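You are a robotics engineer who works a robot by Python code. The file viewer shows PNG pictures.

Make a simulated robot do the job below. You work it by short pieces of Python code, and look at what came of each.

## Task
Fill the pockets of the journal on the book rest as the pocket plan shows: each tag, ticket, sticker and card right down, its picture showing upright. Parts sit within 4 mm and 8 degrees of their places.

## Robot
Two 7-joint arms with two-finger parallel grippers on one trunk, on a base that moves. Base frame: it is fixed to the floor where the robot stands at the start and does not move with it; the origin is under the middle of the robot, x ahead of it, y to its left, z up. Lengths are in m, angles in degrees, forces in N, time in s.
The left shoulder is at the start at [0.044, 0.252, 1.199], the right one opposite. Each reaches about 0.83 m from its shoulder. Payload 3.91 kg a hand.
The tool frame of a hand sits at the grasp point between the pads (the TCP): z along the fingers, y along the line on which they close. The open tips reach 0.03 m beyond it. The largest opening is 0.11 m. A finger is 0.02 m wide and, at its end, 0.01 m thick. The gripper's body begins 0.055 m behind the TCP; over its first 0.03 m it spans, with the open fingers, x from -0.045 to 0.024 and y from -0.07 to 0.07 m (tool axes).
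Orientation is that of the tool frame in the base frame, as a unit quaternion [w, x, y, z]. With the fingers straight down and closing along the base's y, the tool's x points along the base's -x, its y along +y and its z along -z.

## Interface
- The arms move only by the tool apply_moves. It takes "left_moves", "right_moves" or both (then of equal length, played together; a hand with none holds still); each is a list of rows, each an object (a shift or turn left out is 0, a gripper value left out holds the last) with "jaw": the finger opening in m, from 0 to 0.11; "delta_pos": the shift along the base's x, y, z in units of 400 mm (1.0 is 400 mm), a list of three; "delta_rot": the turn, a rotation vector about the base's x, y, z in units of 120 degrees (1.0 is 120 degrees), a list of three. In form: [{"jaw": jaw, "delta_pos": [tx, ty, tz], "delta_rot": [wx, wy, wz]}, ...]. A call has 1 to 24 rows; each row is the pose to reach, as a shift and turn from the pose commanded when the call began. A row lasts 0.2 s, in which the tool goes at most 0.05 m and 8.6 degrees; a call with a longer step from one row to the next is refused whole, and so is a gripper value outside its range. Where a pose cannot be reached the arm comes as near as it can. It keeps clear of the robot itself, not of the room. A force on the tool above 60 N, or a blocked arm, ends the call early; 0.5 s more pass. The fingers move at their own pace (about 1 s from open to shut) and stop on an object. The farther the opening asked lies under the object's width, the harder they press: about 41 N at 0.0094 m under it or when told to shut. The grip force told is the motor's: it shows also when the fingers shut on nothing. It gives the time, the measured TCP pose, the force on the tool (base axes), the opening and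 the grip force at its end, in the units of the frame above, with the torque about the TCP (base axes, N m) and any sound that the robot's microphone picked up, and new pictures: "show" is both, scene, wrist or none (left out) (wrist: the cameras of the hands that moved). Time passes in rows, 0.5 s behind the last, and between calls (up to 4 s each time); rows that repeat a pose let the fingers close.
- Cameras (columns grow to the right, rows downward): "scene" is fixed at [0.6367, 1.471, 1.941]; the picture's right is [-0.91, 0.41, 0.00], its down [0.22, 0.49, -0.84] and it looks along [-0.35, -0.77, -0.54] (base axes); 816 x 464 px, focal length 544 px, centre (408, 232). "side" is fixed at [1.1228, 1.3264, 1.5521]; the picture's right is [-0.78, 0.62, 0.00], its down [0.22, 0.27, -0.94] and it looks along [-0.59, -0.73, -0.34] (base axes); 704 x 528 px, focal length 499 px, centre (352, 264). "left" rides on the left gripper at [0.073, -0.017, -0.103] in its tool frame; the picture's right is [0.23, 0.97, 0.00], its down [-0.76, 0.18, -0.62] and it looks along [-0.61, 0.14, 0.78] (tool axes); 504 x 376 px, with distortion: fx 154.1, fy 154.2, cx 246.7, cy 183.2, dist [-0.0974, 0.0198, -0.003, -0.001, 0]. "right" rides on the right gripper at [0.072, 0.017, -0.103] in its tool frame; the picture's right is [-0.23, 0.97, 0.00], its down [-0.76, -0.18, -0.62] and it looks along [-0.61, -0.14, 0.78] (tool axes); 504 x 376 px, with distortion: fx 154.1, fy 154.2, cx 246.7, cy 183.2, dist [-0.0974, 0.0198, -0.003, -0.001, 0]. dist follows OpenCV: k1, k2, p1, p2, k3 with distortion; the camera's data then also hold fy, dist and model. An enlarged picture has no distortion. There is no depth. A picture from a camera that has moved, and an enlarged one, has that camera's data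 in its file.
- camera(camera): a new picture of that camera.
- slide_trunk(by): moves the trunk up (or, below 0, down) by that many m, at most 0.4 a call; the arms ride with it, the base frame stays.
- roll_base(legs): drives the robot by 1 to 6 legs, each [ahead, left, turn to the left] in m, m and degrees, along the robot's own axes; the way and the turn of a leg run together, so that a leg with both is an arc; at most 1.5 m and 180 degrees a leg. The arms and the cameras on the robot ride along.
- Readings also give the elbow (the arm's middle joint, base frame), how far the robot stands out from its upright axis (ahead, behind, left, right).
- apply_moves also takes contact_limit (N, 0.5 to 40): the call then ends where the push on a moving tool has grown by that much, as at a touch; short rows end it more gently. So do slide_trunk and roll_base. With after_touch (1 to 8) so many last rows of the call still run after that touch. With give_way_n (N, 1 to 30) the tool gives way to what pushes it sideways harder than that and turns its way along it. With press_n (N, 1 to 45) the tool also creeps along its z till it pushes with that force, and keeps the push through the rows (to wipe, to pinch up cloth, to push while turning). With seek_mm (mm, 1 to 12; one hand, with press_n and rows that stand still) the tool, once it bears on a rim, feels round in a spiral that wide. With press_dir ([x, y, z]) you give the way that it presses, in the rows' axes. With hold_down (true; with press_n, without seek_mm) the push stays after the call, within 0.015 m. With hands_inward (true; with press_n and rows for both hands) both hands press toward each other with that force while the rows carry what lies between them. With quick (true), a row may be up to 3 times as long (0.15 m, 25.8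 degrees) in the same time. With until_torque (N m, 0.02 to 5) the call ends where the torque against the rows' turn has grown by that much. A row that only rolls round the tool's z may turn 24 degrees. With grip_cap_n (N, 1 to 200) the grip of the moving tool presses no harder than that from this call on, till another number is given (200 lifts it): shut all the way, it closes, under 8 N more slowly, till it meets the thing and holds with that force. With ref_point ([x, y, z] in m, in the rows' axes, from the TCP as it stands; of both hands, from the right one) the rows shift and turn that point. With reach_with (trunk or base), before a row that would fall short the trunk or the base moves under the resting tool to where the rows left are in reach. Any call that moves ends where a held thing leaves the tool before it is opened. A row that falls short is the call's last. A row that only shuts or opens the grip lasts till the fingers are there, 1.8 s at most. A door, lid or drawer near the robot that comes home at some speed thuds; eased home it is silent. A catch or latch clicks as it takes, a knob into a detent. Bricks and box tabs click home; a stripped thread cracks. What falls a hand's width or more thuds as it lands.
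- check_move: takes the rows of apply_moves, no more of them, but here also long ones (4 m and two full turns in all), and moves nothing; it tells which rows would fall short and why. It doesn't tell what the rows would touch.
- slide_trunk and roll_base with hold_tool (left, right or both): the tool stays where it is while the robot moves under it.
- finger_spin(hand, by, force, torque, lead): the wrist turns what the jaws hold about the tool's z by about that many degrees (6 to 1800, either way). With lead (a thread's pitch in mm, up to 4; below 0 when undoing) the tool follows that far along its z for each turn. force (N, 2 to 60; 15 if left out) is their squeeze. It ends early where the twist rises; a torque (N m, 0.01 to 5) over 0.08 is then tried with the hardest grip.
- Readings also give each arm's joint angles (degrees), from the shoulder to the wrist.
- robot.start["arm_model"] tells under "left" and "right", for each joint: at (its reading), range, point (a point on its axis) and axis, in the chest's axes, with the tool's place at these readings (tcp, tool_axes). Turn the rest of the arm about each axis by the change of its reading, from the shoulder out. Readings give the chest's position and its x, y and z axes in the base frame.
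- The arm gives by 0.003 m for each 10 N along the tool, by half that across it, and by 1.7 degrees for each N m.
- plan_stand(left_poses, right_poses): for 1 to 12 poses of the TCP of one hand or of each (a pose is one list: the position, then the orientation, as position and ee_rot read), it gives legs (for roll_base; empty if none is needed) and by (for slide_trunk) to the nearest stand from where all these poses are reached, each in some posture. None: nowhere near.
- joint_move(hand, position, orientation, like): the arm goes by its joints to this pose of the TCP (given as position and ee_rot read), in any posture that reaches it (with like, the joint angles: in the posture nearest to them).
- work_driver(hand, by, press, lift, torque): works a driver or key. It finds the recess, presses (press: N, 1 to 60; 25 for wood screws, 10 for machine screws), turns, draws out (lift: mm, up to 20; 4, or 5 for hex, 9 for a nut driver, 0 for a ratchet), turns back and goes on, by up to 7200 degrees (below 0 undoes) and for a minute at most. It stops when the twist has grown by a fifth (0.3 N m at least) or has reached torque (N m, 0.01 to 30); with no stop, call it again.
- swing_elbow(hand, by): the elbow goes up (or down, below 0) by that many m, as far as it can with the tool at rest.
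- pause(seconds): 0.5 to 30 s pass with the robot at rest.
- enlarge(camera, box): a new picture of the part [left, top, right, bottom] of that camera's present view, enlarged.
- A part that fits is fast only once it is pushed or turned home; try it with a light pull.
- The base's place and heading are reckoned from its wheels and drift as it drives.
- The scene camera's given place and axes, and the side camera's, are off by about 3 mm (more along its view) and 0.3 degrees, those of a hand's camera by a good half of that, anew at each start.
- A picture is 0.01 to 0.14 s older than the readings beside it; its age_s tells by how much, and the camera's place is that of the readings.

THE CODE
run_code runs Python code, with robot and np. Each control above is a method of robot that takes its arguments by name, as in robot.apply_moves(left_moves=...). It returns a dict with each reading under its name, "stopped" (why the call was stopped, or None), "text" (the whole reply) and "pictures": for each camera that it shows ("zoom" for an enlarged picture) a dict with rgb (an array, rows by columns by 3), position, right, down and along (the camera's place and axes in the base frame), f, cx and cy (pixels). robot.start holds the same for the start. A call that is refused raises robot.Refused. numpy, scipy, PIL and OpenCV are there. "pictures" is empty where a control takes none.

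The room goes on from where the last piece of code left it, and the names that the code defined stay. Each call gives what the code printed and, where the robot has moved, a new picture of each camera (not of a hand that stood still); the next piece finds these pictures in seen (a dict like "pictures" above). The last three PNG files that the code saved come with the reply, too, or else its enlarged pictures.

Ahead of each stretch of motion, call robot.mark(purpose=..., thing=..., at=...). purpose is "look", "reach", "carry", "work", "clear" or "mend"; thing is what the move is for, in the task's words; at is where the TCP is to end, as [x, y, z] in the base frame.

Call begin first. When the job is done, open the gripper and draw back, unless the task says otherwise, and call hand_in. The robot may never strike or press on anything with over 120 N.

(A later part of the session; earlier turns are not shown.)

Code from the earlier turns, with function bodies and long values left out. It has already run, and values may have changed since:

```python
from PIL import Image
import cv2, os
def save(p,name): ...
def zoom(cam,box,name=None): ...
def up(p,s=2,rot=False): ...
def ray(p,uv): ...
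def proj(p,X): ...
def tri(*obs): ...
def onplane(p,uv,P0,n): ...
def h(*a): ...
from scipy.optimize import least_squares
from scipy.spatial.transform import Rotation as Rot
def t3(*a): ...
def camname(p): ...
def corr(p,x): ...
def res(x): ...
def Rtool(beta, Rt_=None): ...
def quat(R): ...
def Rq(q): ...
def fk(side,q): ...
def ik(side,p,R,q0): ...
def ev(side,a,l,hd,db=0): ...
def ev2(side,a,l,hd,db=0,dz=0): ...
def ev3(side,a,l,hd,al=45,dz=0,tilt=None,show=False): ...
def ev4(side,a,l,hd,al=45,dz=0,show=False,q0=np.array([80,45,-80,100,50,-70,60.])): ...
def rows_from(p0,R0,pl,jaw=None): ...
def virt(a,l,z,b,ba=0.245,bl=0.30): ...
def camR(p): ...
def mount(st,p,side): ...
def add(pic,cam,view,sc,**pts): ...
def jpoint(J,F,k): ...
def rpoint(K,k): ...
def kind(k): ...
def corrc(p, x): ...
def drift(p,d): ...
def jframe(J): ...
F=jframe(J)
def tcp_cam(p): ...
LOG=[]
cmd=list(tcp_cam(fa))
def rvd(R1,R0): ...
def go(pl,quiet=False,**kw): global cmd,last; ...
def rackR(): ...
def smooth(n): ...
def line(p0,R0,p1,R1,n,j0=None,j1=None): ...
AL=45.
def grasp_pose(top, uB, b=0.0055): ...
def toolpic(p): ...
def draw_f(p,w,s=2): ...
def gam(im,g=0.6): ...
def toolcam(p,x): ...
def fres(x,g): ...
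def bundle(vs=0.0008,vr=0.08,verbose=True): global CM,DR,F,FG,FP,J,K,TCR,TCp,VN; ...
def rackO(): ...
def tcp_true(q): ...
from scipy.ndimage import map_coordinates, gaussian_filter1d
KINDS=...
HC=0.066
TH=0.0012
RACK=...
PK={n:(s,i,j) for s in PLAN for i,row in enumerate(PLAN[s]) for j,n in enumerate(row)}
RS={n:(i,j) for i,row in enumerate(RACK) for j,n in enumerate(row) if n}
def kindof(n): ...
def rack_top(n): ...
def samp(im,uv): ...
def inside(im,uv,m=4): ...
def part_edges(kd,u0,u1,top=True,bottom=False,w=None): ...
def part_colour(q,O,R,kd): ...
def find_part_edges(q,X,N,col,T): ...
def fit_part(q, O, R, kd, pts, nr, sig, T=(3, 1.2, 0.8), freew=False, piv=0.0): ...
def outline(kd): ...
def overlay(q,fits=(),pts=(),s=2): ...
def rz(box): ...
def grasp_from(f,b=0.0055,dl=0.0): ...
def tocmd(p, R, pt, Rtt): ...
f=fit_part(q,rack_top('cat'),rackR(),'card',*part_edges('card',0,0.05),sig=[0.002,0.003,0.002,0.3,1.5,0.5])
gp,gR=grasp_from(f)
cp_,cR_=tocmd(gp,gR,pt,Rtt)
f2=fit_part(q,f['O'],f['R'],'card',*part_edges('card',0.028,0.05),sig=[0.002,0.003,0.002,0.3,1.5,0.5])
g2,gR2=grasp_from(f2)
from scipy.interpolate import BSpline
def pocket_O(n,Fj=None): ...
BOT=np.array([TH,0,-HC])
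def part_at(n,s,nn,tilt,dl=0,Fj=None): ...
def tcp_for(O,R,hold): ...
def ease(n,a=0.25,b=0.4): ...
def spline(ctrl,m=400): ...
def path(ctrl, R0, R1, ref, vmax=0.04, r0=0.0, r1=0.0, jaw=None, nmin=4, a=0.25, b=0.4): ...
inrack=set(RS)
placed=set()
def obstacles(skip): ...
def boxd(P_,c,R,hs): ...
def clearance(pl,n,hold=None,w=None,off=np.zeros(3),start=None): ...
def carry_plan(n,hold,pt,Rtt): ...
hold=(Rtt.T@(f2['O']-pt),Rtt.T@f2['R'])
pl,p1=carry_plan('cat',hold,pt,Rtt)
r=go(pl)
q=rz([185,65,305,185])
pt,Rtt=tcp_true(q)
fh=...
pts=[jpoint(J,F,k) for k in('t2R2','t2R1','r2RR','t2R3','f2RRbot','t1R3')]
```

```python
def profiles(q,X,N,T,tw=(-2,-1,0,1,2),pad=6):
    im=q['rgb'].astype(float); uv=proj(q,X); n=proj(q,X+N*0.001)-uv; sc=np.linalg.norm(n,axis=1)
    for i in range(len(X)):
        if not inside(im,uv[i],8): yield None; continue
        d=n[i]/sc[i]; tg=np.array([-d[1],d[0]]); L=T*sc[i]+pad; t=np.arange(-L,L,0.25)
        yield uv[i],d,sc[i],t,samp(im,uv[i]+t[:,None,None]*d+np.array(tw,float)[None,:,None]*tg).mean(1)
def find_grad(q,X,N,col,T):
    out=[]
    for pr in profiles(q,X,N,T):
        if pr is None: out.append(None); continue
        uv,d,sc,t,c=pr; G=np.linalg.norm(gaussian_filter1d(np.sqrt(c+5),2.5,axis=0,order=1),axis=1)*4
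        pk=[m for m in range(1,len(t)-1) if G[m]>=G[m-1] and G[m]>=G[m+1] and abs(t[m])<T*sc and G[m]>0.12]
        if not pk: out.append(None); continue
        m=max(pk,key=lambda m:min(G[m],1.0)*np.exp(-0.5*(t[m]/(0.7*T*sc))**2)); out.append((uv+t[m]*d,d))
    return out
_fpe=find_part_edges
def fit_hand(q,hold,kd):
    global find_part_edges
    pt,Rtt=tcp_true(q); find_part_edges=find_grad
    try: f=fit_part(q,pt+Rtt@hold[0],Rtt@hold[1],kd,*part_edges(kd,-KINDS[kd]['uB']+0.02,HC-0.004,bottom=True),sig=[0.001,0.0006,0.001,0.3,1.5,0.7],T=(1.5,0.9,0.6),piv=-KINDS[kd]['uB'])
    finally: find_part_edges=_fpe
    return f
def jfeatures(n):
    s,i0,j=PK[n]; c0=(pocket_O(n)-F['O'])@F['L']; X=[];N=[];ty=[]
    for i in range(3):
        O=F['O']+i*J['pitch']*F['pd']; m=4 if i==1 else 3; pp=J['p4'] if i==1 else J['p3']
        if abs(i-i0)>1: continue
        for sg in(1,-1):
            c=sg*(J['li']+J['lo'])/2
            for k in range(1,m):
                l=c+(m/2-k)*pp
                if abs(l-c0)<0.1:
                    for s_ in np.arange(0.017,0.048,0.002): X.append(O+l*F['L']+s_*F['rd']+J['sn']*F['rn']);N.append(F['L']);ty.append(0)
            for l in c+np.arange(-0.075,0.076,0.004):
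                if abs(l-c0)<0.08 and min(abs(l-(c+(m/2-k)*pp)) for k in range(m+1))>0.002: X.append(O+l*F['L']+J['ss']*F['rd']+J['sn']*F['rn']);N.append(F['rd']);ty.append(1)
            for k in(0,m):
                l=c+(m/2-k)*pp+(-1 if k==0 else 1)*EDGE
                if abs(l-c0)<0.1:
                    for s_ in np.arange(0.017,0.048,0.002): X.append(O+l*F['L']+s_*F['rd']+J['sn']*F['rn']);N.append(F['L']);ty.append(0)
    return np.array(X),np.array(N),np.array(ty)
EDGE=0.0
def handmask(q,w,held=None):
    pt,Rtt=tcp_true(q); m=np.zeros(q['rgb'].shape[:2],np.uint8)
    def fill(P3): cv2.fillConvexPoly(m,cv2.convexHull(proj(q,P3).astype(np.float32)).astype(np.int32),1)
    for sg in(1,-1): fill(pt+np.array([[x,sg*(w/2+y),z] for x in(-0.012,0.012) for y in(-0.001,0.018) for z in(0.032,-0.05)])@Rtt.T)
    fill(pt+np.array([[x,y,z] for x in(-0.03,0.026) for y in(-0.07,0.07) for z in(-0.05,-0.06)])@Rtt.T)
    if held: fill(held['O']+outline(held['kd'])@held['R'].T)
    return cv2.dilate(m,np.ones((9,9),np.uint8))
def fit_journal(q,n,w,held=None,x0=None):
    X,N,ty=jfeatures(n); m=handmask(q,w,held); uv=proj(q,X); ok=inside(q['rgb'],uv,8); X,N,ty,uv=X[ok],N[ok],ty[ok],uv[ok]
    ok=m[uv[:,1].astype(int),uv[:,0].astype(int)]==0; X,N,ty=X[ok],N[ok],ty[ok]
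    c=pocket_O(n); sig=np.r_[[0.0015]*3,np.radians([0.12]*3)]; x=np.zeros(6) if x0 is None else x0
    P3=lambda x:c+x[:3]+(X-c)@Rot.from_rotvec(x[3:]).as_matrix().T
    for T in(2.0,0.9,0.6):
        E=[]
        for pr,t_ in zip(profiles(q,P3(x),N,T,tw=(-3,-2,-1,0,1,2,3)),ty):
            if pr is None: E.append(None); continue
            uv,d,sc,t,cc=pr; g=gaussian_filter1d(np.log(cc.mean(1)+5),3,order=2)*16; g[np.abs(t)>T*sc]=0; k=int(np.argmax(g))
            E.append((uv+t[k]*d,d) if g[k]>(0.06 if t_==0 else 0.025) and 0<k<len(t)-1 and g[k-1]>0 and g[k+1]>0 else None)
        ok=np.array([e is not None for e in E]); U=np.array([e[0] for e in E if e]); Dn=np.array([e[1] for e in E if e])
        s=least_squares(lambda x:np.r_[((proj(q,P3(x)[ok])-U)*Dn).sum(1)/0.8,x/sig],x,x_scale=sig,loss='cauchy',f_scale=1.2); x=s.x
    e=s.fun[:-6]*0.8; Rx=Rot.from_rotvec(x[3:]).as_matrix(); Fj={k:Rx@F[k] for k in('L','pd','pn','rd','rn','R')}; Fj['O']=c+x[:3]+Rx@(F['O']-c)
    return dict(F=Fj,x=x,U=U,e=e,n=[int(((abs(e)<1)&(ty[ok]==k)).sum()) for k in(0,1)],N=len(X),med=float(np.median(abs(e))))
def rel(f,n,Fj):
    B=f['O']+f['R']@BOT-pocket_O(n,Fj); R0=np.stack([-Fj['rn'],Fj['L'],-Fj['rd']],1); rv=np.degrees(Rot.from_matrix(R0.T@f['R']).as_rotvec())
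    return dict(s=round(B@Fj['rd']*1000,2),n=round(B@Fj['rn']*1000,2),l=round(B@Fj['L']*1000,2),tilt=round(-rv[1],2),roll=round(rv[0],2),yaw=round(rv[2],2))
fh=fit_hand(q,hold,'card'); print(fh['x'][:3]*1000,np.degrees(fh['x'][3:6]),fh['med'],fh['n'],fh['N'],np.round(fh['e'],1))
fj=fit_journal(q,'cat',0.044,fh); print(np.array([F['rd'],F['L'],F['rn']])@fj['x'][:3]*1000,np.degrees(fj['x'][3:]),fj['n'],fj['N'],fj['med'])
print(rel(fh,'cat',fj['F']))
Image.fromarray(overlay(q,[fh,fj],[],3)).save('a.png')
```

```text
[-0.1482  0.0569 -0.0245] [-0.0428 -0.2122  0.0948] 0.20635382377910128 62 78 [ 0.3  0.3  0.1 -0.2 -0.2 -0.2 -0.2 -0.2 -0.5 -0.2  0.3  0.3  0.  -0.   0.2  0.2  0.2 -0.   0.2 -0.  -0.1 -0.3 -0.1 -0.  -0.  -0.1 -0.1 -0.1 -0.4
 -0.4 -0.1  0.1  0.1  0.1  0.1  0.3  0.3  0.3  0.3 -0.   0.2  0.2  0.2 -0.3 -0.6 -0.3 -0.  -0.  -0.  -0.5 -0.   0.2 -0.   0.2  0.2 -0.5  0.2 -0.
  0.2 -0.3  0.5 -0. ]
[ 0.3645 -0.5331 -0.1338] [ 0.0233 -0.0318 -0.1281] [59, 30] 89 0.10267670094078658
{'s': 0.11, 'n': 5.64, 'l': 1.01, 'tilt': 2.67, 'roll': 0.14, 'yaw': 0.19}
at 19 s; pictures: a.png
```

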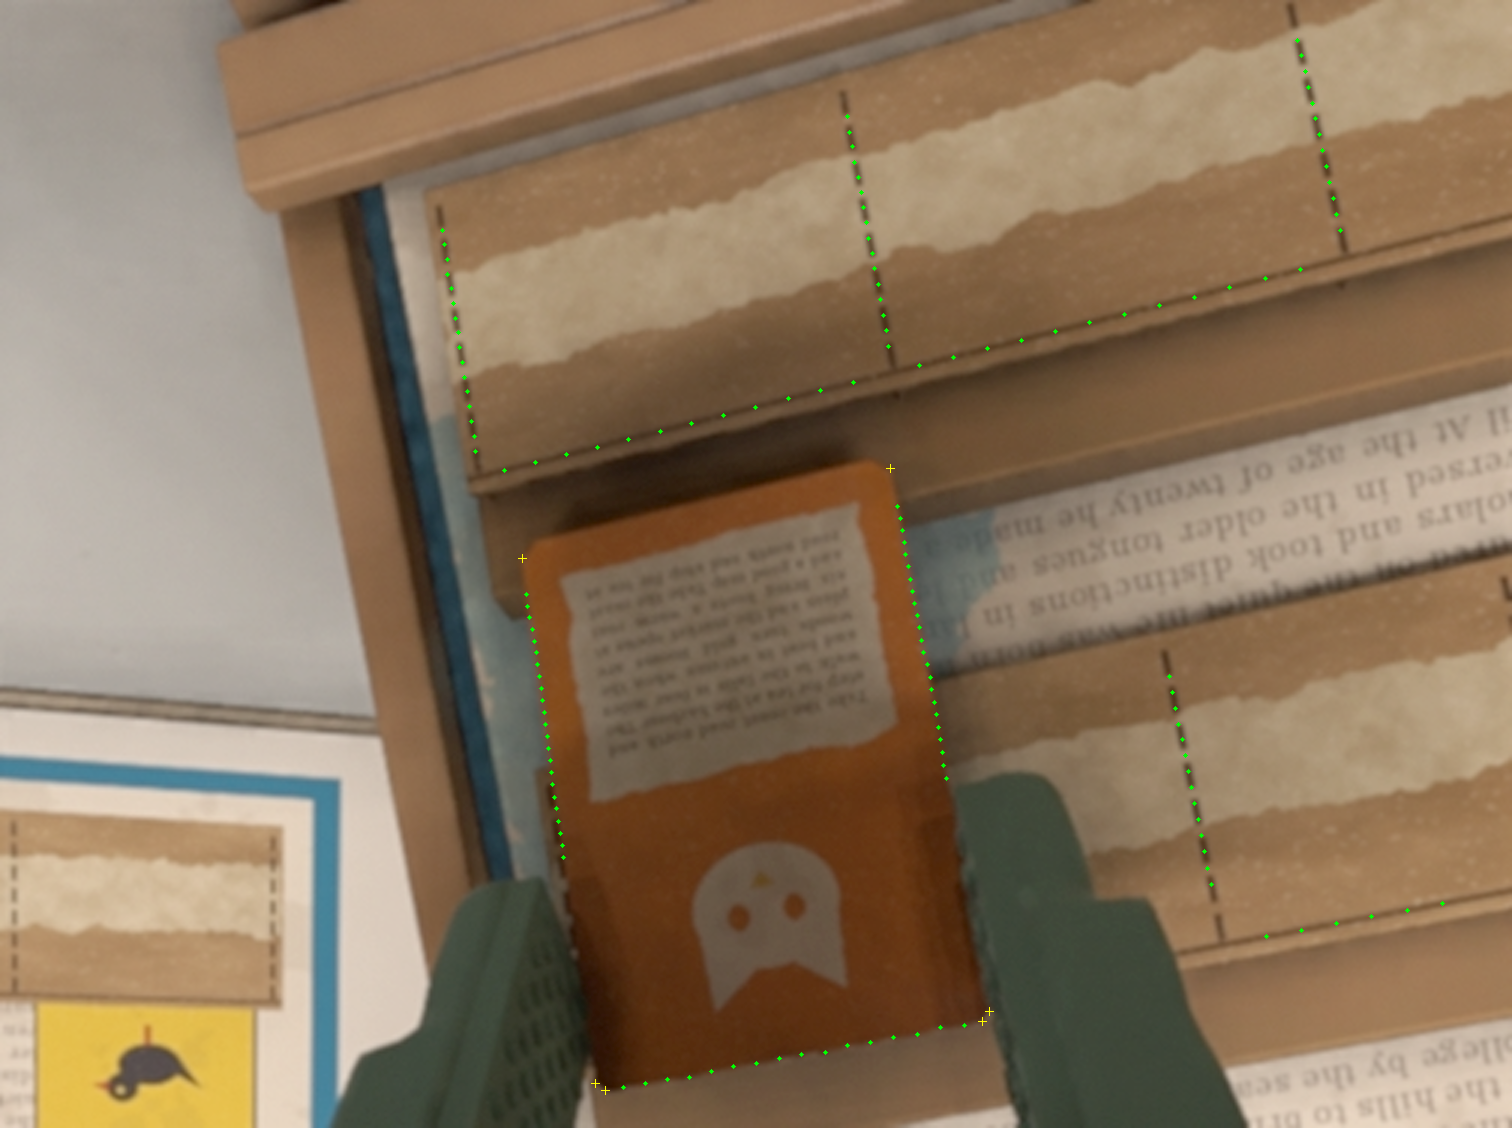

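```python
X=fh['O']+np.array([[0,y,-0.0672] for y in np.linspace(-0.018,0.018,12)])@fh['R'].T
E=find_grad(q,X,np.tile(-fh['R'][:,2],(12,1)),None,1.5)
hs=[-(onplane(q,e[0],fh['O'],fh['R'][:,0])-fh['O'])@fh['R'][:,2] for e in E if e]; print(np.round(np.array(hs)*1000,2))
HC=float(np.round(np.median(hs),4)); BOT=np.array([TH,0,-HC]); print(HC)
def insert_plan(n,fh,Fj,pt,Rtt,s_end,n_in=-0.0008,n_end=0.0002,tilt_end=1.2):
    hold=(Rtt.T@(fh['O']-pt),Rtt.T@fh['R']); r0=rel(fh,n,Fj); s0=r0['s']/1000; n0=r0['n']/1000
    way=[(s0+0.001,n0*0.7,2.5),(s0+0.0025,n0*0.3,2.5),(0.006,n_in,2.5),(0.0105,n_in,2.5),(0.0155,n_in,2.5)]
    m=max(2,int(np.ceil((s_end-0.002-0.0155)/0.005)))
    for k in range(1,m+1): t=k/m; way.append((0.0155+t*(s_end-0.002-0.0155),n_in+t*(n_end-n_in),2.5+t*(tilt_end-2.5)))
    way.append((s_end,n_end,tilt_end)); pl=[]
    for s_,n_,t_ in way:
        p,R=tcp_for(*part_at(n,s_,n_,t_,0,Fj),hold); pl.append((*tocmd(p,R,pt,Rtt),None))
    return pl,p,hold
fh=fit_hand(q,hold,'card'); print(rel(fh,'cat',fj['F']),fh['n'],fh['N'])
pl,pe,hold=insert_plan('cat',fh,fj['F'],pt,Rtt,0.034); print(clearance(pl,'cat',None,0.044,off=pt-cmd[0])[0])
robot.mark(purpose='carry',thing='cat card',at=[float(v) for v in pe])
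r=go(pl,contact_limit=5)
q=rz([185,75,305,195]); pt,Rtt=tcp_true(q)
def fit_in(q,hold,kd,umax):
    global find_part_edges
    pt,Rtt=tcp_true(q); find_part_edges=find_grad
    try: f=fit_part(q,pt+Rtt@hold[0],Rtt@hold[1],kd,*part_edges(kd,-KINDS[kd]['uB']+0.018,umax),sig=[0.001,0.0006,0.001,0.3,1.5,0.7],T=(1.5,0.9,0.6),piv=-KINDS[kd]['uB'])
    finally: find_part_edges=_fpe
    return f
fi=fit_in(q,hold,'card',0.043); fj=fit_journal(q,'cat',0.044,dict(fi)); print(fi['x'][:3]*1000,np.degrees(fi['x'][3:6]),rel(fi,'cat',fj['F']),np.array([F['rd'],F['L'],F['rn']])@fj['x'][:3]*1000)
Image.fromarray(overlay(q,[fi,fj],[],3)).save('a.png')
zoom('side',[85,280,165,350],'b.png');
```

```text
[67.81 67.8  67.8  67.79 67.79 67.88 67.78 67.87 67.86 67.76 67.85 67.75]
0.0678
{'s': 1.89, 'n': 5.63, 'l': 0.99, 'tilt': 2.64, 'roll': 0.09, 'yaw': 0.11} 80 80
[9 7 4 4 4 4 4 4 4 4]
t 21.1 cam-cmd [-0.9 -0.4 -0.1] [ 0.16 -0.18  0.15] read-cmd [ 0.3  2.  -1.1] F [0.2 0.  0.3] w 0.0438 g 17.7 []
[-0.9076  0.0423  0.5   ] [ 0.0563  0.7457 -0.25  ] {'s': 34.85, 'n': 1.99, 'l': 0.09, 'tilt': 0.59, 'roll': -0.05, 'yaw': -0.2} [ 0.8284 -0.2449 -0.0625]
at 21 s; pictures: scene, right, side, a.png, b.png
```

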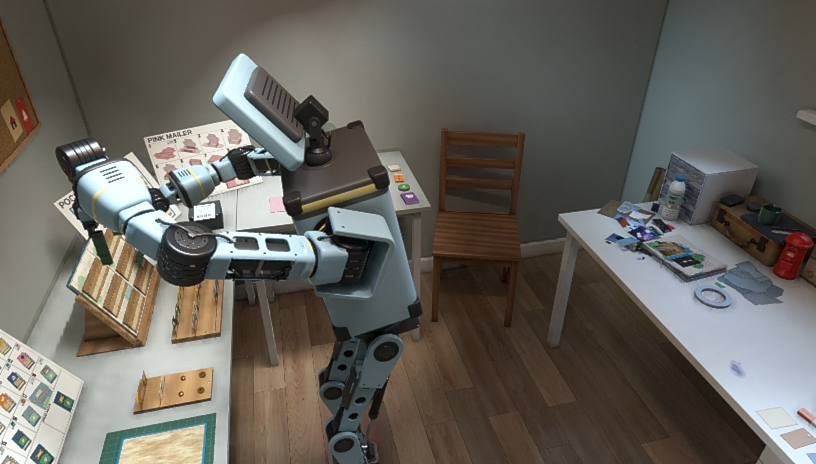

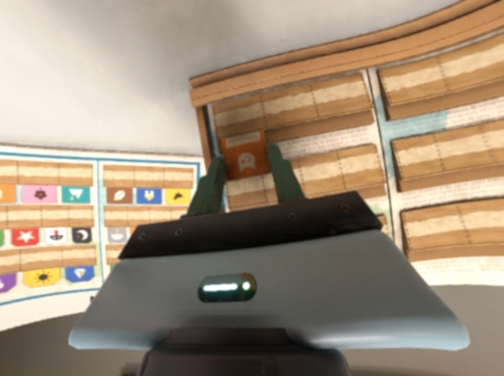

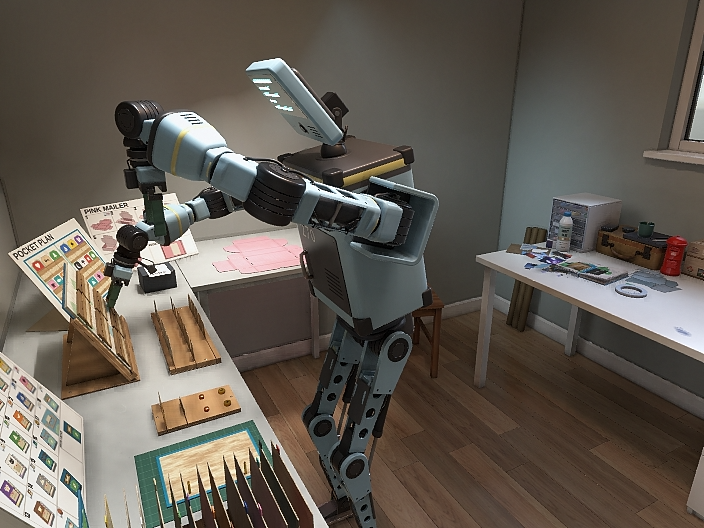

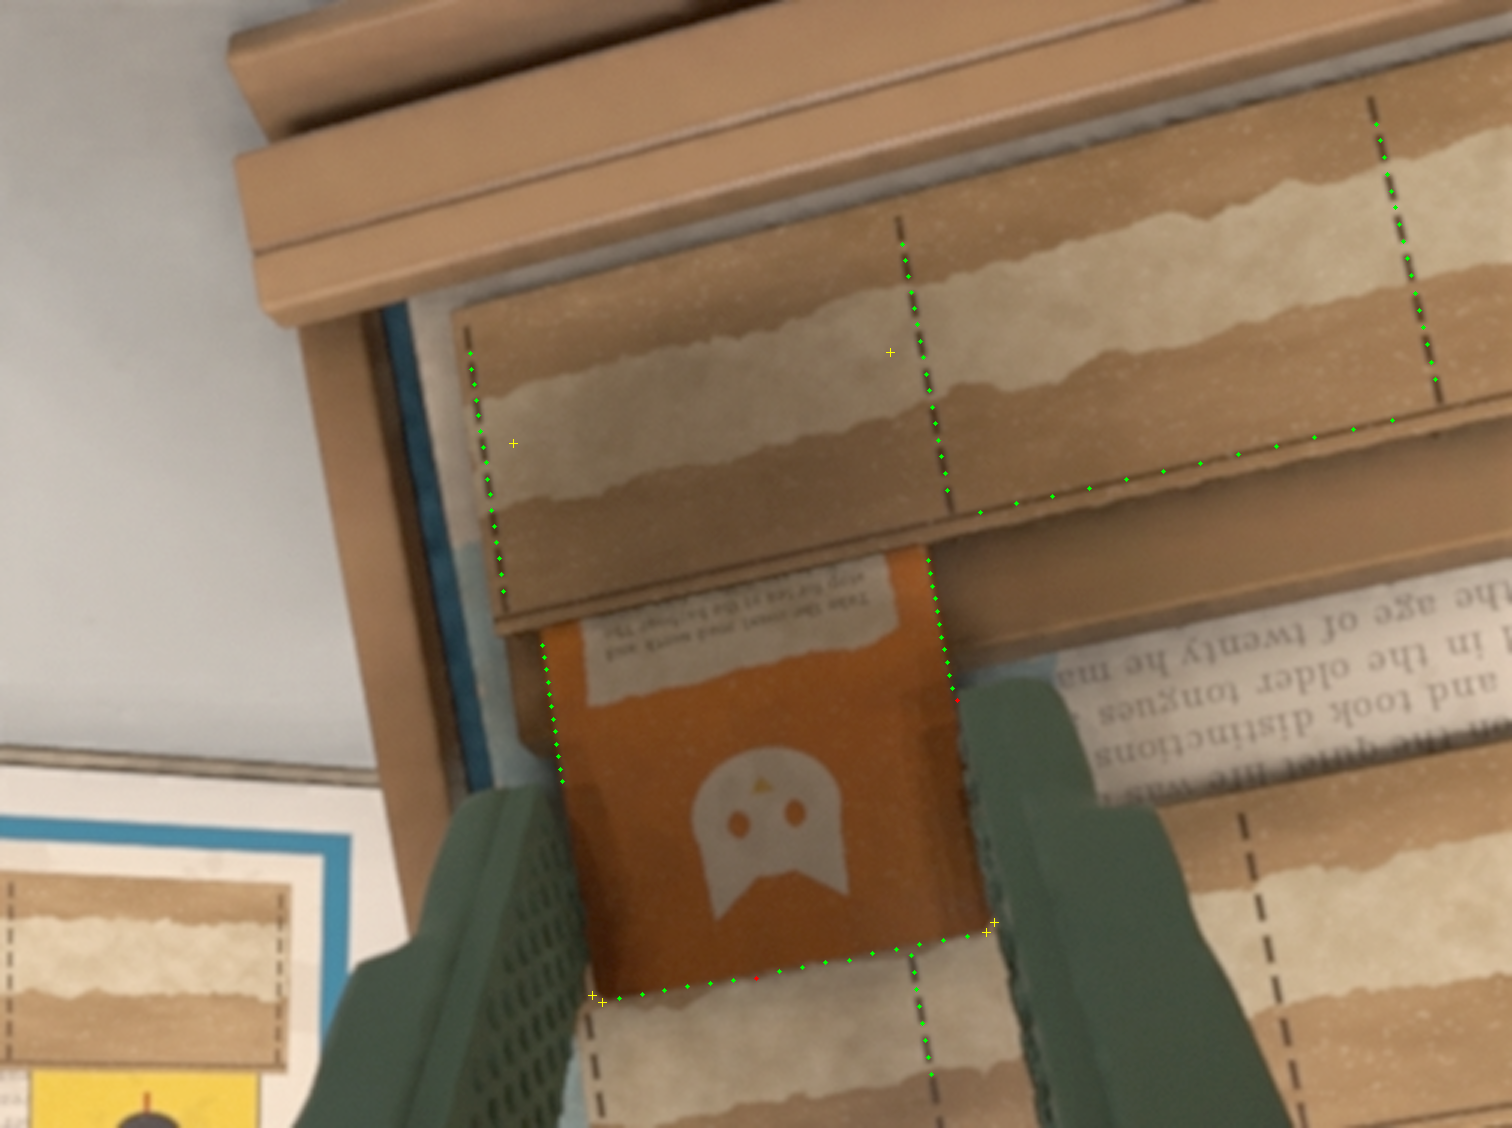

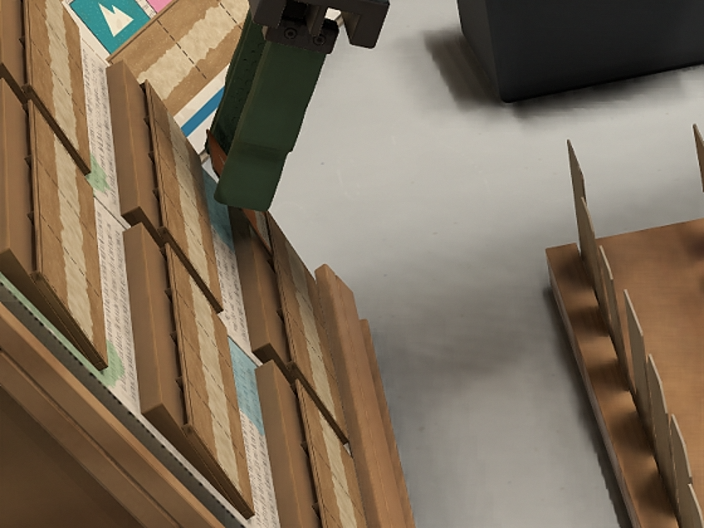

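```python
def clear_plan(jaw):
    d=0.022*F['rn']-0.010*F['rd']
    return [(cmd[0],cmd[1],jaw)]+[(cmd[0]+s*d,cmd[1],jaw) for s in(0.25,0.7,1.0)]
pl=clear_plan(0.050)
robot.mark(purpose='clear',thing='cat card',at=[float(v) for v in pl[-1][0]])
r=go(pl); print(r['text'][-200:])
q=rz([185,65,305,185]); fj=fit_journal(q,'cat',0.05)
def fit_placed(q,n,Fj,s0=0.0505,T=(3,1.2,0.8),umax=0.027):
    O,R=part_at(n,s0,0,0,0,Fj); kd=kindof(n)
    return fit_part(q,O,R,kd,*part_edges(kd,0,umax),sig=[0.0003,0.002,0.004,1.5,0.3,0.3],T=T)
fp=fit_placed(q,'cat',fj['F']); print(rel(fp,'cat',fj['F']),fp['n'],fp['N'])
Image.fromarray(overlay(q,[fp,fj],[],3)).save('a.png')
zoom('side',[85,280,165,350],'b.png');
```

```text
t 22.6 cam-cmd [ 1.5 -1.6  0.6] [ 0.09 -0.21  0.14] read-cmd [ 1.2 -0.5  0.7] F [-0.1 -0.4 -1.1] w 0.0498 g 0.1 []
heading: [0.2919, 0.2535, -9.7]
stands out: [0.616, 0.28, 0.407, 0.571]
chest position: [0.291, 0.2525, 1.2476]
chest axes: [[0.9655, -0.1654, -0.201], [0.1688, 0.9856, 0.0], [0.1981, -0.034, 0.9796]]
{'s': 49.38, 'n': 0.18, 'l': -0.07, 'tilt': -0.05, 'roll': -0.0, 'yaw': -0.05} 43 48
at 23 s; pictures: scene, right, side, a.png, b.png
```

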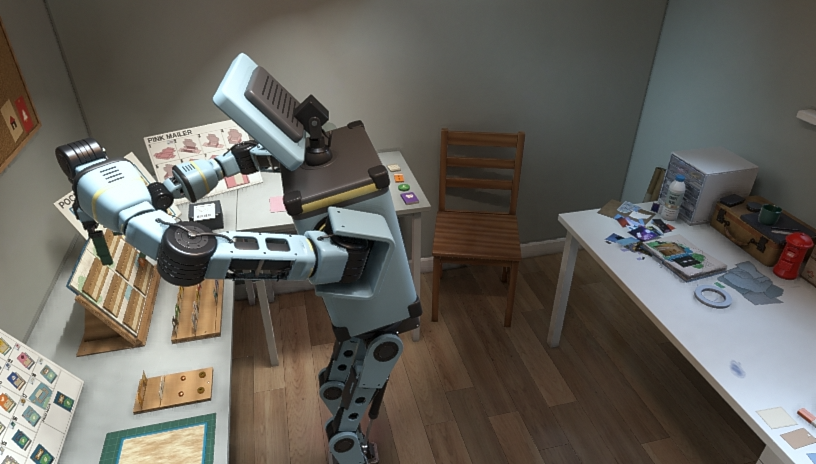

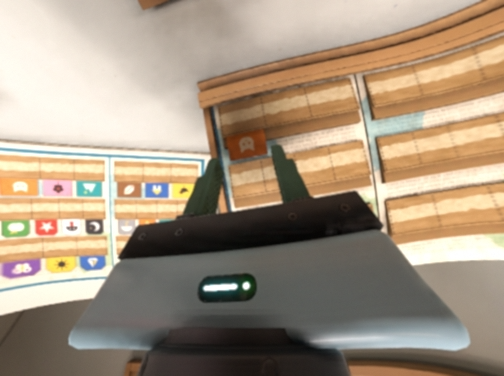

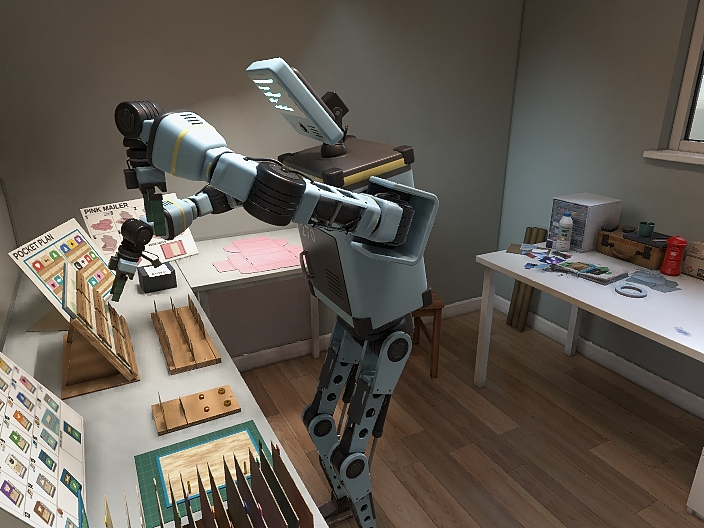

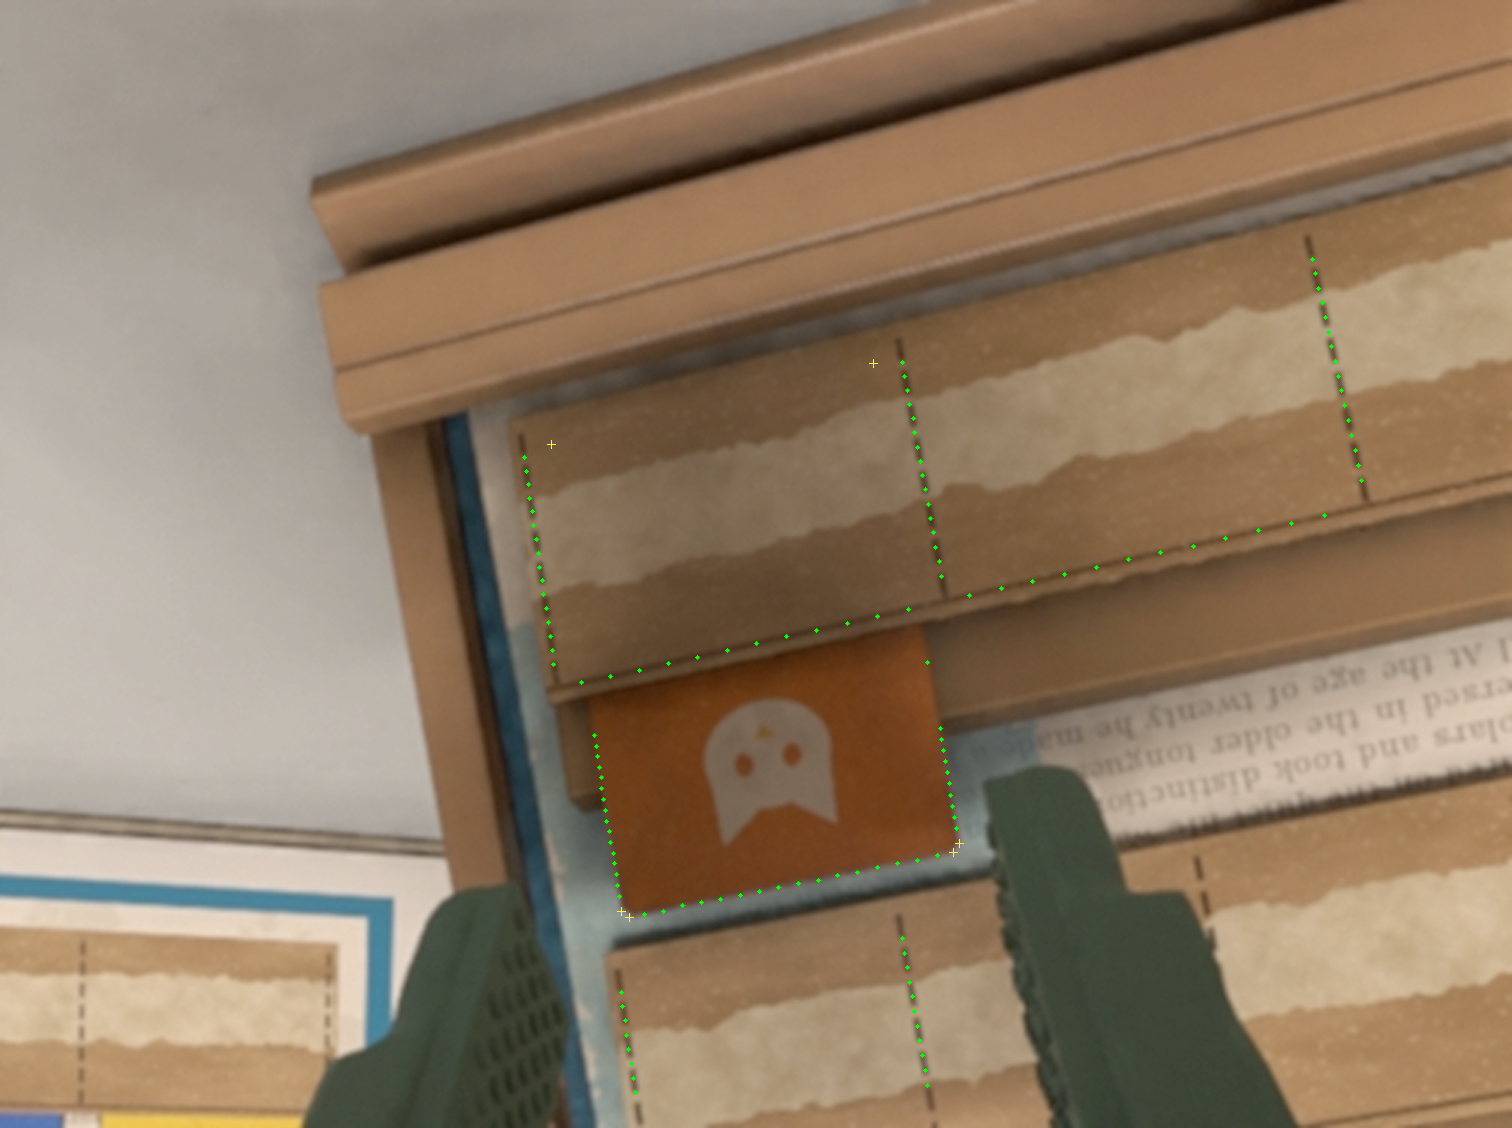

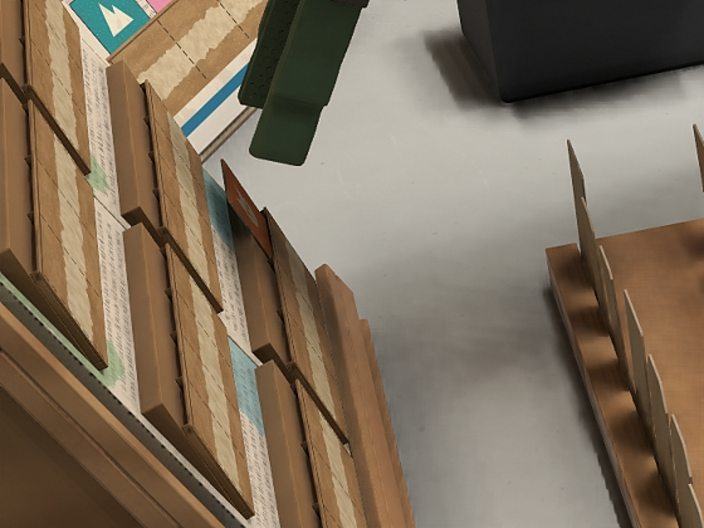

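```python
placed.add('cat'); RES={'cat':rel(fp,'cat',fj['F'])}
OFFS=np.array([-0.0004,-0.0007,0.0007])   # settled hand minus command, rack axes
def true_off(): 
    pt,Rtt=tcp_true(corrc(last['pictures']['right'],CM['right'])); return pt,Rtt
def nbr_gap(n):
    i,j=RS[n]; w=KINDS[kindof(n)]['w']; g={}
    for sg,jj in((1,j-1),(-1,j+1)):
        m=RACK[i][jj] if 0<=jj<7 else None
        g[sg]=(0.0561-w/2-KINDS[kindof(m)]['w']/2,m) if m in inrack else (1,None)
    return g
def open_for(n):
    w=KINDS[kindof(n)]['w']; g=min(v[0] for v in nbr_gap(n).values())
    if g<0.013: return w+0.003,0.0015-(g-0.01)/2
    return w+0.007,0.0
def nominal_fit(n):
    lean=np.radians(-1.2 if KINDS[kindof(n)]['w']>0.04 else 1.2)
    O=rack_top(n)+rackR()[:,0]*(0.001-TH/2+0.06*lean)+np.array([0,0,0.0003])
    return dict(O=O,R=rackR()@Rot.from_rotvec([0,lean,0]).as_matrix(),kd=kindof(n))
def reach_plan(n):
    pt,Rtt=true_off(); jaw,dl=open_for(n); f=nominal_fit(n); gp,gR=grasp_from(f,dl=dl); Z=np.array([0,0,1.]); a_=rackR()[:,0]
    pre=gp+Z*(-KINDS[f['kd']]['uB']+0.0055+0.004); c1=pre-rackR()@OFFS; cR1=gR@Rtt.T@cmd[1]
    ref=np.array([0,0,0.03]); A=cmd[0]+cmd[1]@ref; B=c1+cR1@ref; d=B-A; dh=d-d[2]*Z
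    M=A+0.5*dh; M[2]=max(0.5*(A[2]+B[2])+0.012,0.915)
    ctrl=[A,A+0.03*F['rn'],M,B+0.038*Z+0.004*a_,B+0.018*Z,B]
    return path(ctrl,cmd[1],cR1,ref,vmax=0.045,r0=0.0,r1=0.02,jaw=jaw,b=0.45),gp,jaw,dl
def do_reach(n):
    global q,fr
    pl,gp,jaw,dl=reach_plan(n); cl=clearance(pl,n,None,jaw,off=rackR()@OFFS)[0]; print('reach rows',len(pl),'clear',cl)
    assert cl[:-4].min()>=8 and cl.min()>=2
    robot.mark(purpose='reach',thing=n+' '+kindof(n),at=[float(v) for v in gp])
    go(pl); return look_rack(n)
def look_rack(n):
    global q,fr,fn
    q=rz([190,92,300,182]); f0=nominal_fit(n); kd=f0['kd']
    um=0.05 if RS[n][0]==0 or not any(RS[m][0]<RS[n][0] for m in inrack) else 0.03
    fr=fit_any(q,f0['O'],f0['R'],kd,um,[0.002,0.003,0.002,0.3,1.5,0.5])
    pt,Rtt=tcp_true(q); gp,gR=grasp_from(fr)
    print(n,'fit',np.round(fr['x'][:3]*1000,2),np.round(np.degrees(fr['x'][3:6]),2),fr['n'],'/',fr['N'],'to go',np.round(rackR().T@(gp-pt)*1000,2),'true-cmd',np.round(rackR().T@(pt-cmd[0])*1000,2))
    return fr
def fit_any(q,O,R,kd,um,sig):
    global find_part_edges
    pe=part_edges(kd,0,um); best=None
    for fn_,T in((_fpe,(3,1.2,0.8)),(find_grad,(2,1.2,0.7))):
        find_part_edges=fn_
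        try: f=fit_part(q,O,R,kd,*pe,sig=sig,T=T)
        except Exception as ex: f=None
        finally: find_part_edges=_fpe
        if f and (best is None or (abs(f['e'])<0.5).sum()>(abs(best['e'])<0.5).sum()): best=f
    return best
fr=do_reach('fish'); print(last['right_joint angles'])
Image.fromarray(overlay(q,[fr],[],2)).save('a.png')
```

```text
reach rows 12 clear [25 30 49 50 41 42 36 37 21  9  5  5]
t 25.4 cam-cmd [-0.7 -1.7  2. ] [-0.14 -0.06  0.11] read-cmd [-1.3  1.   0.6] F [-0.  -0.4 -0.2] w 0.039 g 0.1 []
fish fit [ 1.73 -1.33  0.02] [-0.06 -0.19  0.06] 78 / 78 to go [  2.05  -0.32 -19.79] true-cmd [-0.68 -1.72  1.97]
[58.5, 52.8, -92.4, 134.8, 0.2, -82.3, 91.6]
at 25 s; pictures: scene, right, side, a.png
```

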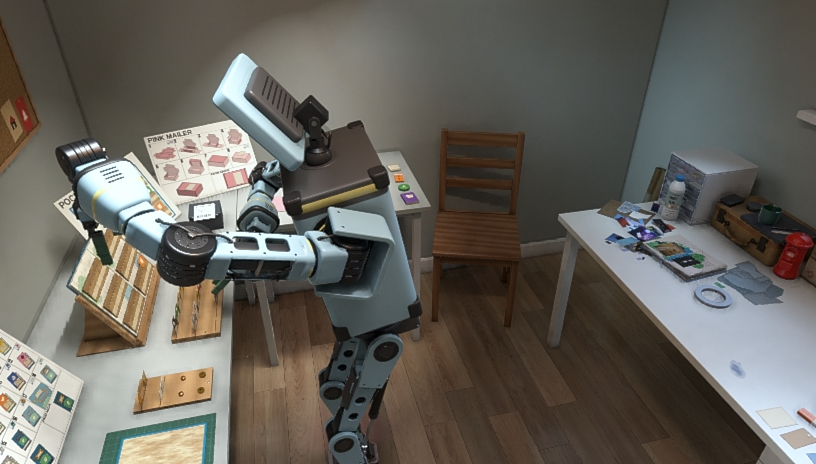

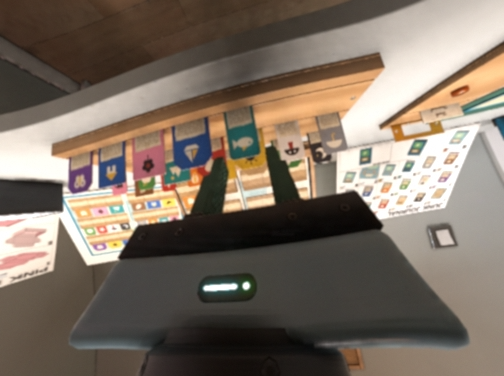

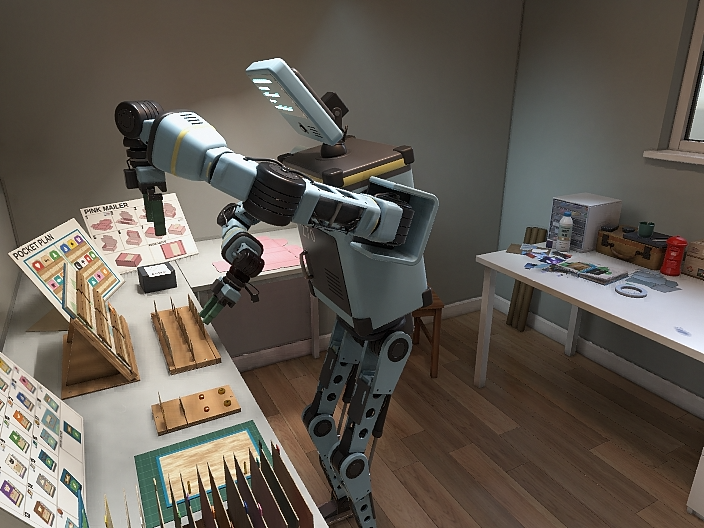

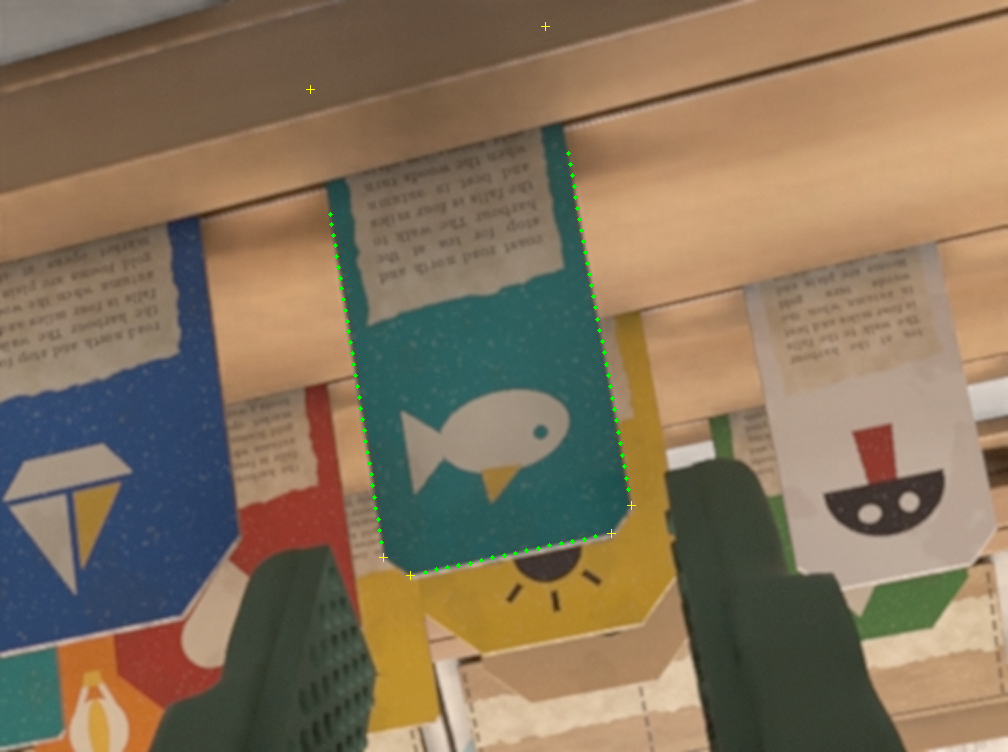

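```python
def do_grasp(n,b=0.0055,lim=4):
    global q,hold,fg,pt,Rtt
    pt,Rtt=tcp_true(q); jaw,dl=open_for(n); kd=kindof(n); gp,gR=grasp_from(fr,b=b,dl=dl); Rk=rackR()
    now=Rk.T@(pt-cmd[0]); wgt=np.array([0.5,0.9,0.4]); off=wgt*now+(1-wgt)*OFFS
    c1=gp-Rk@off; cR1=gR@Rtt.T@cmd[1]; d=c1-cmd[0]; Z=np.array([0,0,1.]); dh=d-d[2]*Z
    m=max(4,int(np.ceil(abs(d[2])/0.0048))+1); zs=np.r_[0.08,np.linspace(0.08,1,m)[1:]]
    pl=[(cmd[0]+dh+z*d[2]*Z,cR1,jaw) for z in zs]+[(c1,cR1,KINDS[kd]['w']-0.005)]
    robot.mark(purpose='reach',thing=n+' '+kd,at=[float(v) for v in gp])
    r=go(pl,contact_limit=lim)
    q=rz([195,105,295,195]); pt,Rtt=tcp_true(q)
    if r['stopped']: return False
    um=0.05 if RS[n][0]==0 or not any(RS[m][0]<RS[n][0] for m in inrack) else 0.04
    global find_part_edges
    find_part_edges=find_grad
    try:
        O0=fr['O']+Rtt[:,1]*((pt-fr['O'])@Rtt[:,1]-0.0002)
        fg=fit_part(q,O0,fr['R'],kd,*part_edges(kd,-KINDS[kd]['uB']+0.02,um),sig=[0.001,0.0005,0.001,0.3,1.0,0.5],T=(1.8,1.0,0.6))
    finally: find_part_edges=_fpe
    hold=(Rtt.T@(fg['O']-pt),Rtt.T@fg['R']); g2,_=grasp_from(fg)
    print('held: fit',np.round(fg['x'][:3]*1000,2),np.round(np.degrees(fg['x'][3:6]),2),fg['n'],'/',fg['N'],'short by',np.round(Rk.T@(g2-pt)*1000,2),'true-cmd',np.round(Rk.T@(pt-cmd[0])*1000,2))
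    return abs(r['right_width']-KINDS[kd]['w']+0.0012)<0.001 and r['right_gripper_force']>10
print(do_grasp('fish',b=0.005))
Image.fromarray(overlay(q,[fg],[],2)).save('a.png')
zoom('side',[175,280,245,350],'b.png');
```

```text
t 27.2 cam-cmd [-0.7 -0.6  2.1] [ 0.1  -0.01  0.09] read-cmd [-0.6  0.7  2. ] F [-0.7 -0.4  0.5] w 0.0312 g 16.6 []
held: fit [-0.57  0.03  0.02] [ 0.04  0.26 -0.03] 46 / 46 short by [ 0.05 -0.15 -0.87] true-cmd [-0.69 -0.63  2.11]
True
at 27 s; pictures: scene, right, side, a.png, b.png
```

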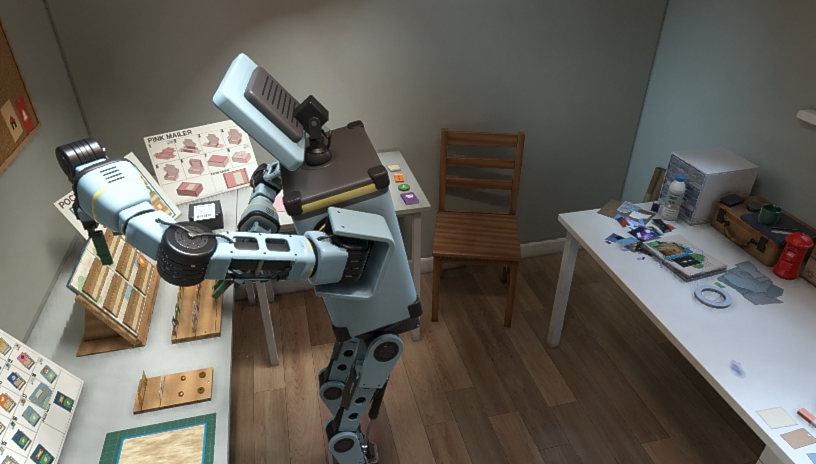

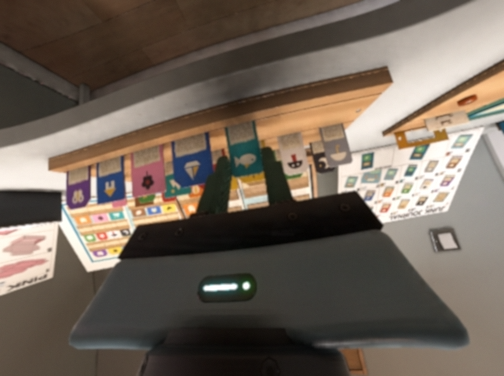

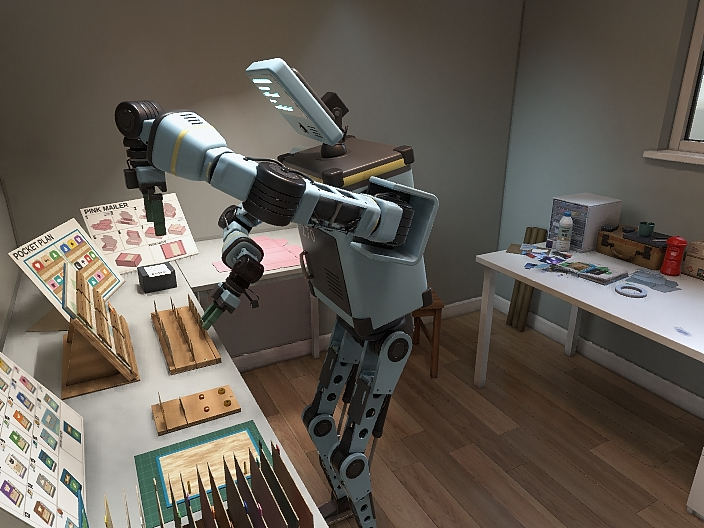

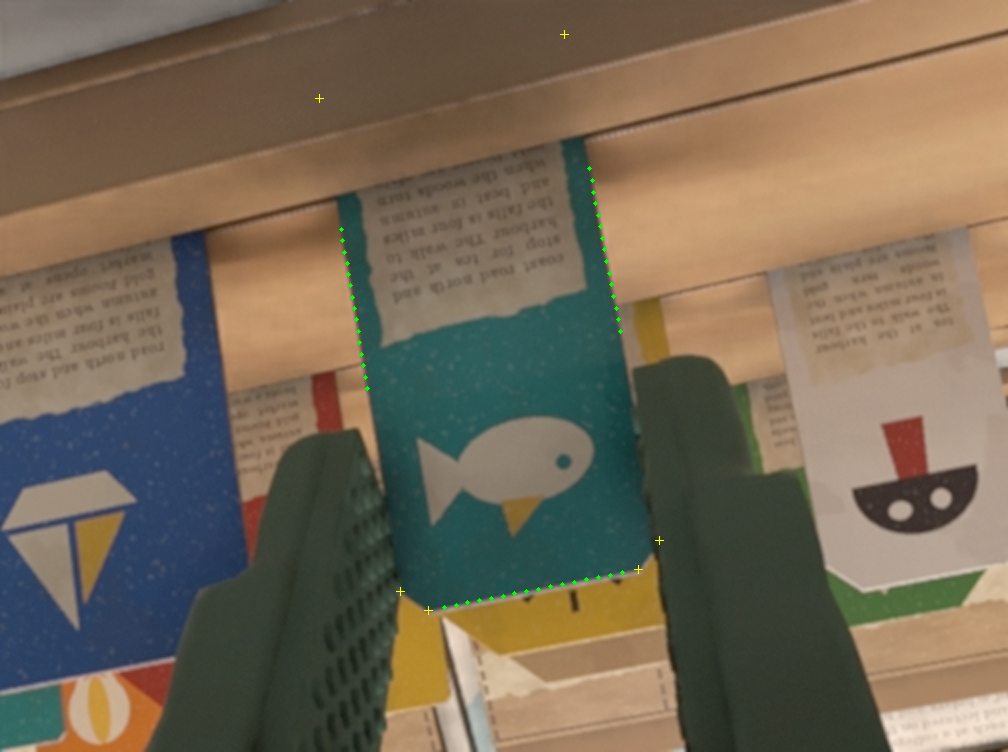

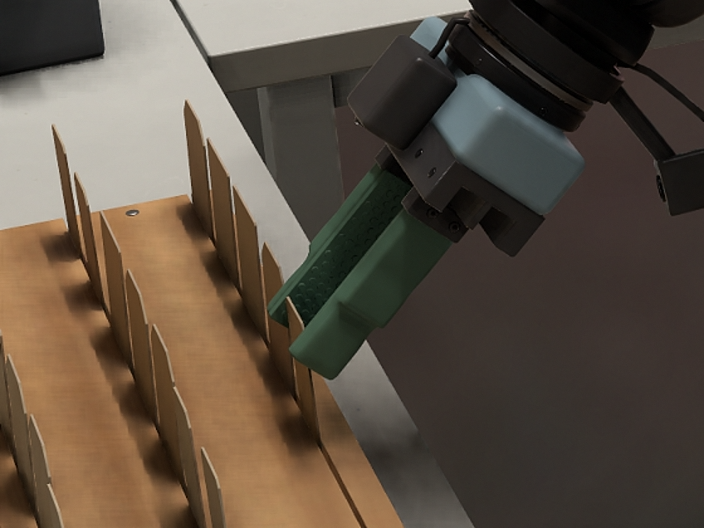

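```python
def undist(p,box,f=620):
    c=np.array([(box[0]+box[2])/2,(box[1]+box[3])/2]); o,d=ray(p,c); dc=camR(p).T@d
    q={k:p[k] for k in('position','right','down','along')}; q.update(f=f,cx=252-f*dc[0]/dc[2],cy=188-f*dc[1]/dc[2])
    uu,vv=np.meshgrid(np.arange(504)+0.5,np.arange(376)+0.5); X=p['position']+np.stack([(uu-q['cx'])/f,(vv-q['cy'])/f,np.ones_like(uu)],-1).reshape(-1,3)@camR(p).T
    m=proj(p,X).reshape(376,504,2).astype(np.float32)-0.5; q['rgb']=cv2.remap(p['rgb'],m[...,0],m[...,1],cv2.INTER_CUBIC); return q
for r_,c_ in LOG[-2:]:
    qq=corrc(undist(r_['pictures']['right'],[150,100,250,180]),CM['right']); f0=nominal_fit('boat')
    f=fit_part(qq,f0['O'],f0['R'],'tag',*part_edges('tag',0.02,0.05),sig=[0.0003,0.003,0.002,0.1,0.3,0.1])
    print(np.round(f['x'][:3]*1000,2),f['n'],f['N'],r_['right_joint angles'],r_['chest position'],r_['chest axes'][0])
for r_,c_ in LOG: 
    pc,_=tcp_cam(r_['pictures']['right']); 
    p,R,_,_=fk('right',r_['right_joint angles']); pk=np.array(r_['chest axes']).T@p+np.array(r_['chest position'])
    print(np.round(rackR().T@(pc-c_[0])*1000,1),np.round(rackR().T@(np.array(r_['right_position'])-c_[0])*1000,1),np.round(rackR().T@(pk-c_[0])*1000,1),r_['chest position'],r_['left_position'])
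```

```text
[ 6.61 -4.01 -2.64] 29 56 [58.5, 52.8, -92.4, 134.8, 0.2, -82.3, 91.6] [0.2915, 0.2525, 1.2471] [0.9651, -0.1653, -0.2033]
[ 4.49 -2.64 -1.55] 25 56 [56.7, 52.2, -92.8, 131.7, -2.1, -79.6, 92.6] [0.2914, 0.2525, 1.2471] [0.9651, -0.1653, -0.2032]
[ 1.2 -1.1  3. ] [0.9 1.3 1.6] [1.2 1.2 2.1] [0.2906, 0.2534, 1.2466] [0.8175, 0.2878, 1.2909]
[-0.6 -0.9  1.1] [1.1 0.1 0.3] [-0.   1.4  0.3] [0.2906, 0.2534, 1.2465] [0.8174, 0.2879, 1.2911]
[ 0.  -0.7  1.5] [-0.6  1.2  0.7] [0.3 1.4 0.9] [0.2906, 0.2535, 1.2466] [0.8175, 0.2879, 1.291]
[-0.9 -0.4 -0.1] [ 0.3  2.  -1.1] [-0.7  1.6 -0.9] [0.2906, 0.2535, 1.2466] [0.8174, 0.2879, 1.2911]
[ 1.5 -1.6  0.6] [ 1.2 -0.5  0.7] [2.3 0.1 0.8] [0.291, 0.2525, 1.2476] [0.8176, 0.2878, 1.2907]
[-0.7 -1.7  2. ] [-1.3  1.   0.6] [-0.6  0.7  1.1] [0.2915, 0.2525, 1.2471] [0.8176, 0.2879, 1.2908]
[-0.7 -0.6  2.1] [-0.6  0.7  2. ] [0.8 0.9 1.4] [0.2914, 0.2525, 1.2471] [0.8175, 0.2879, 1.291]
at 27 s; pictures: none, as the robot has not moved
```

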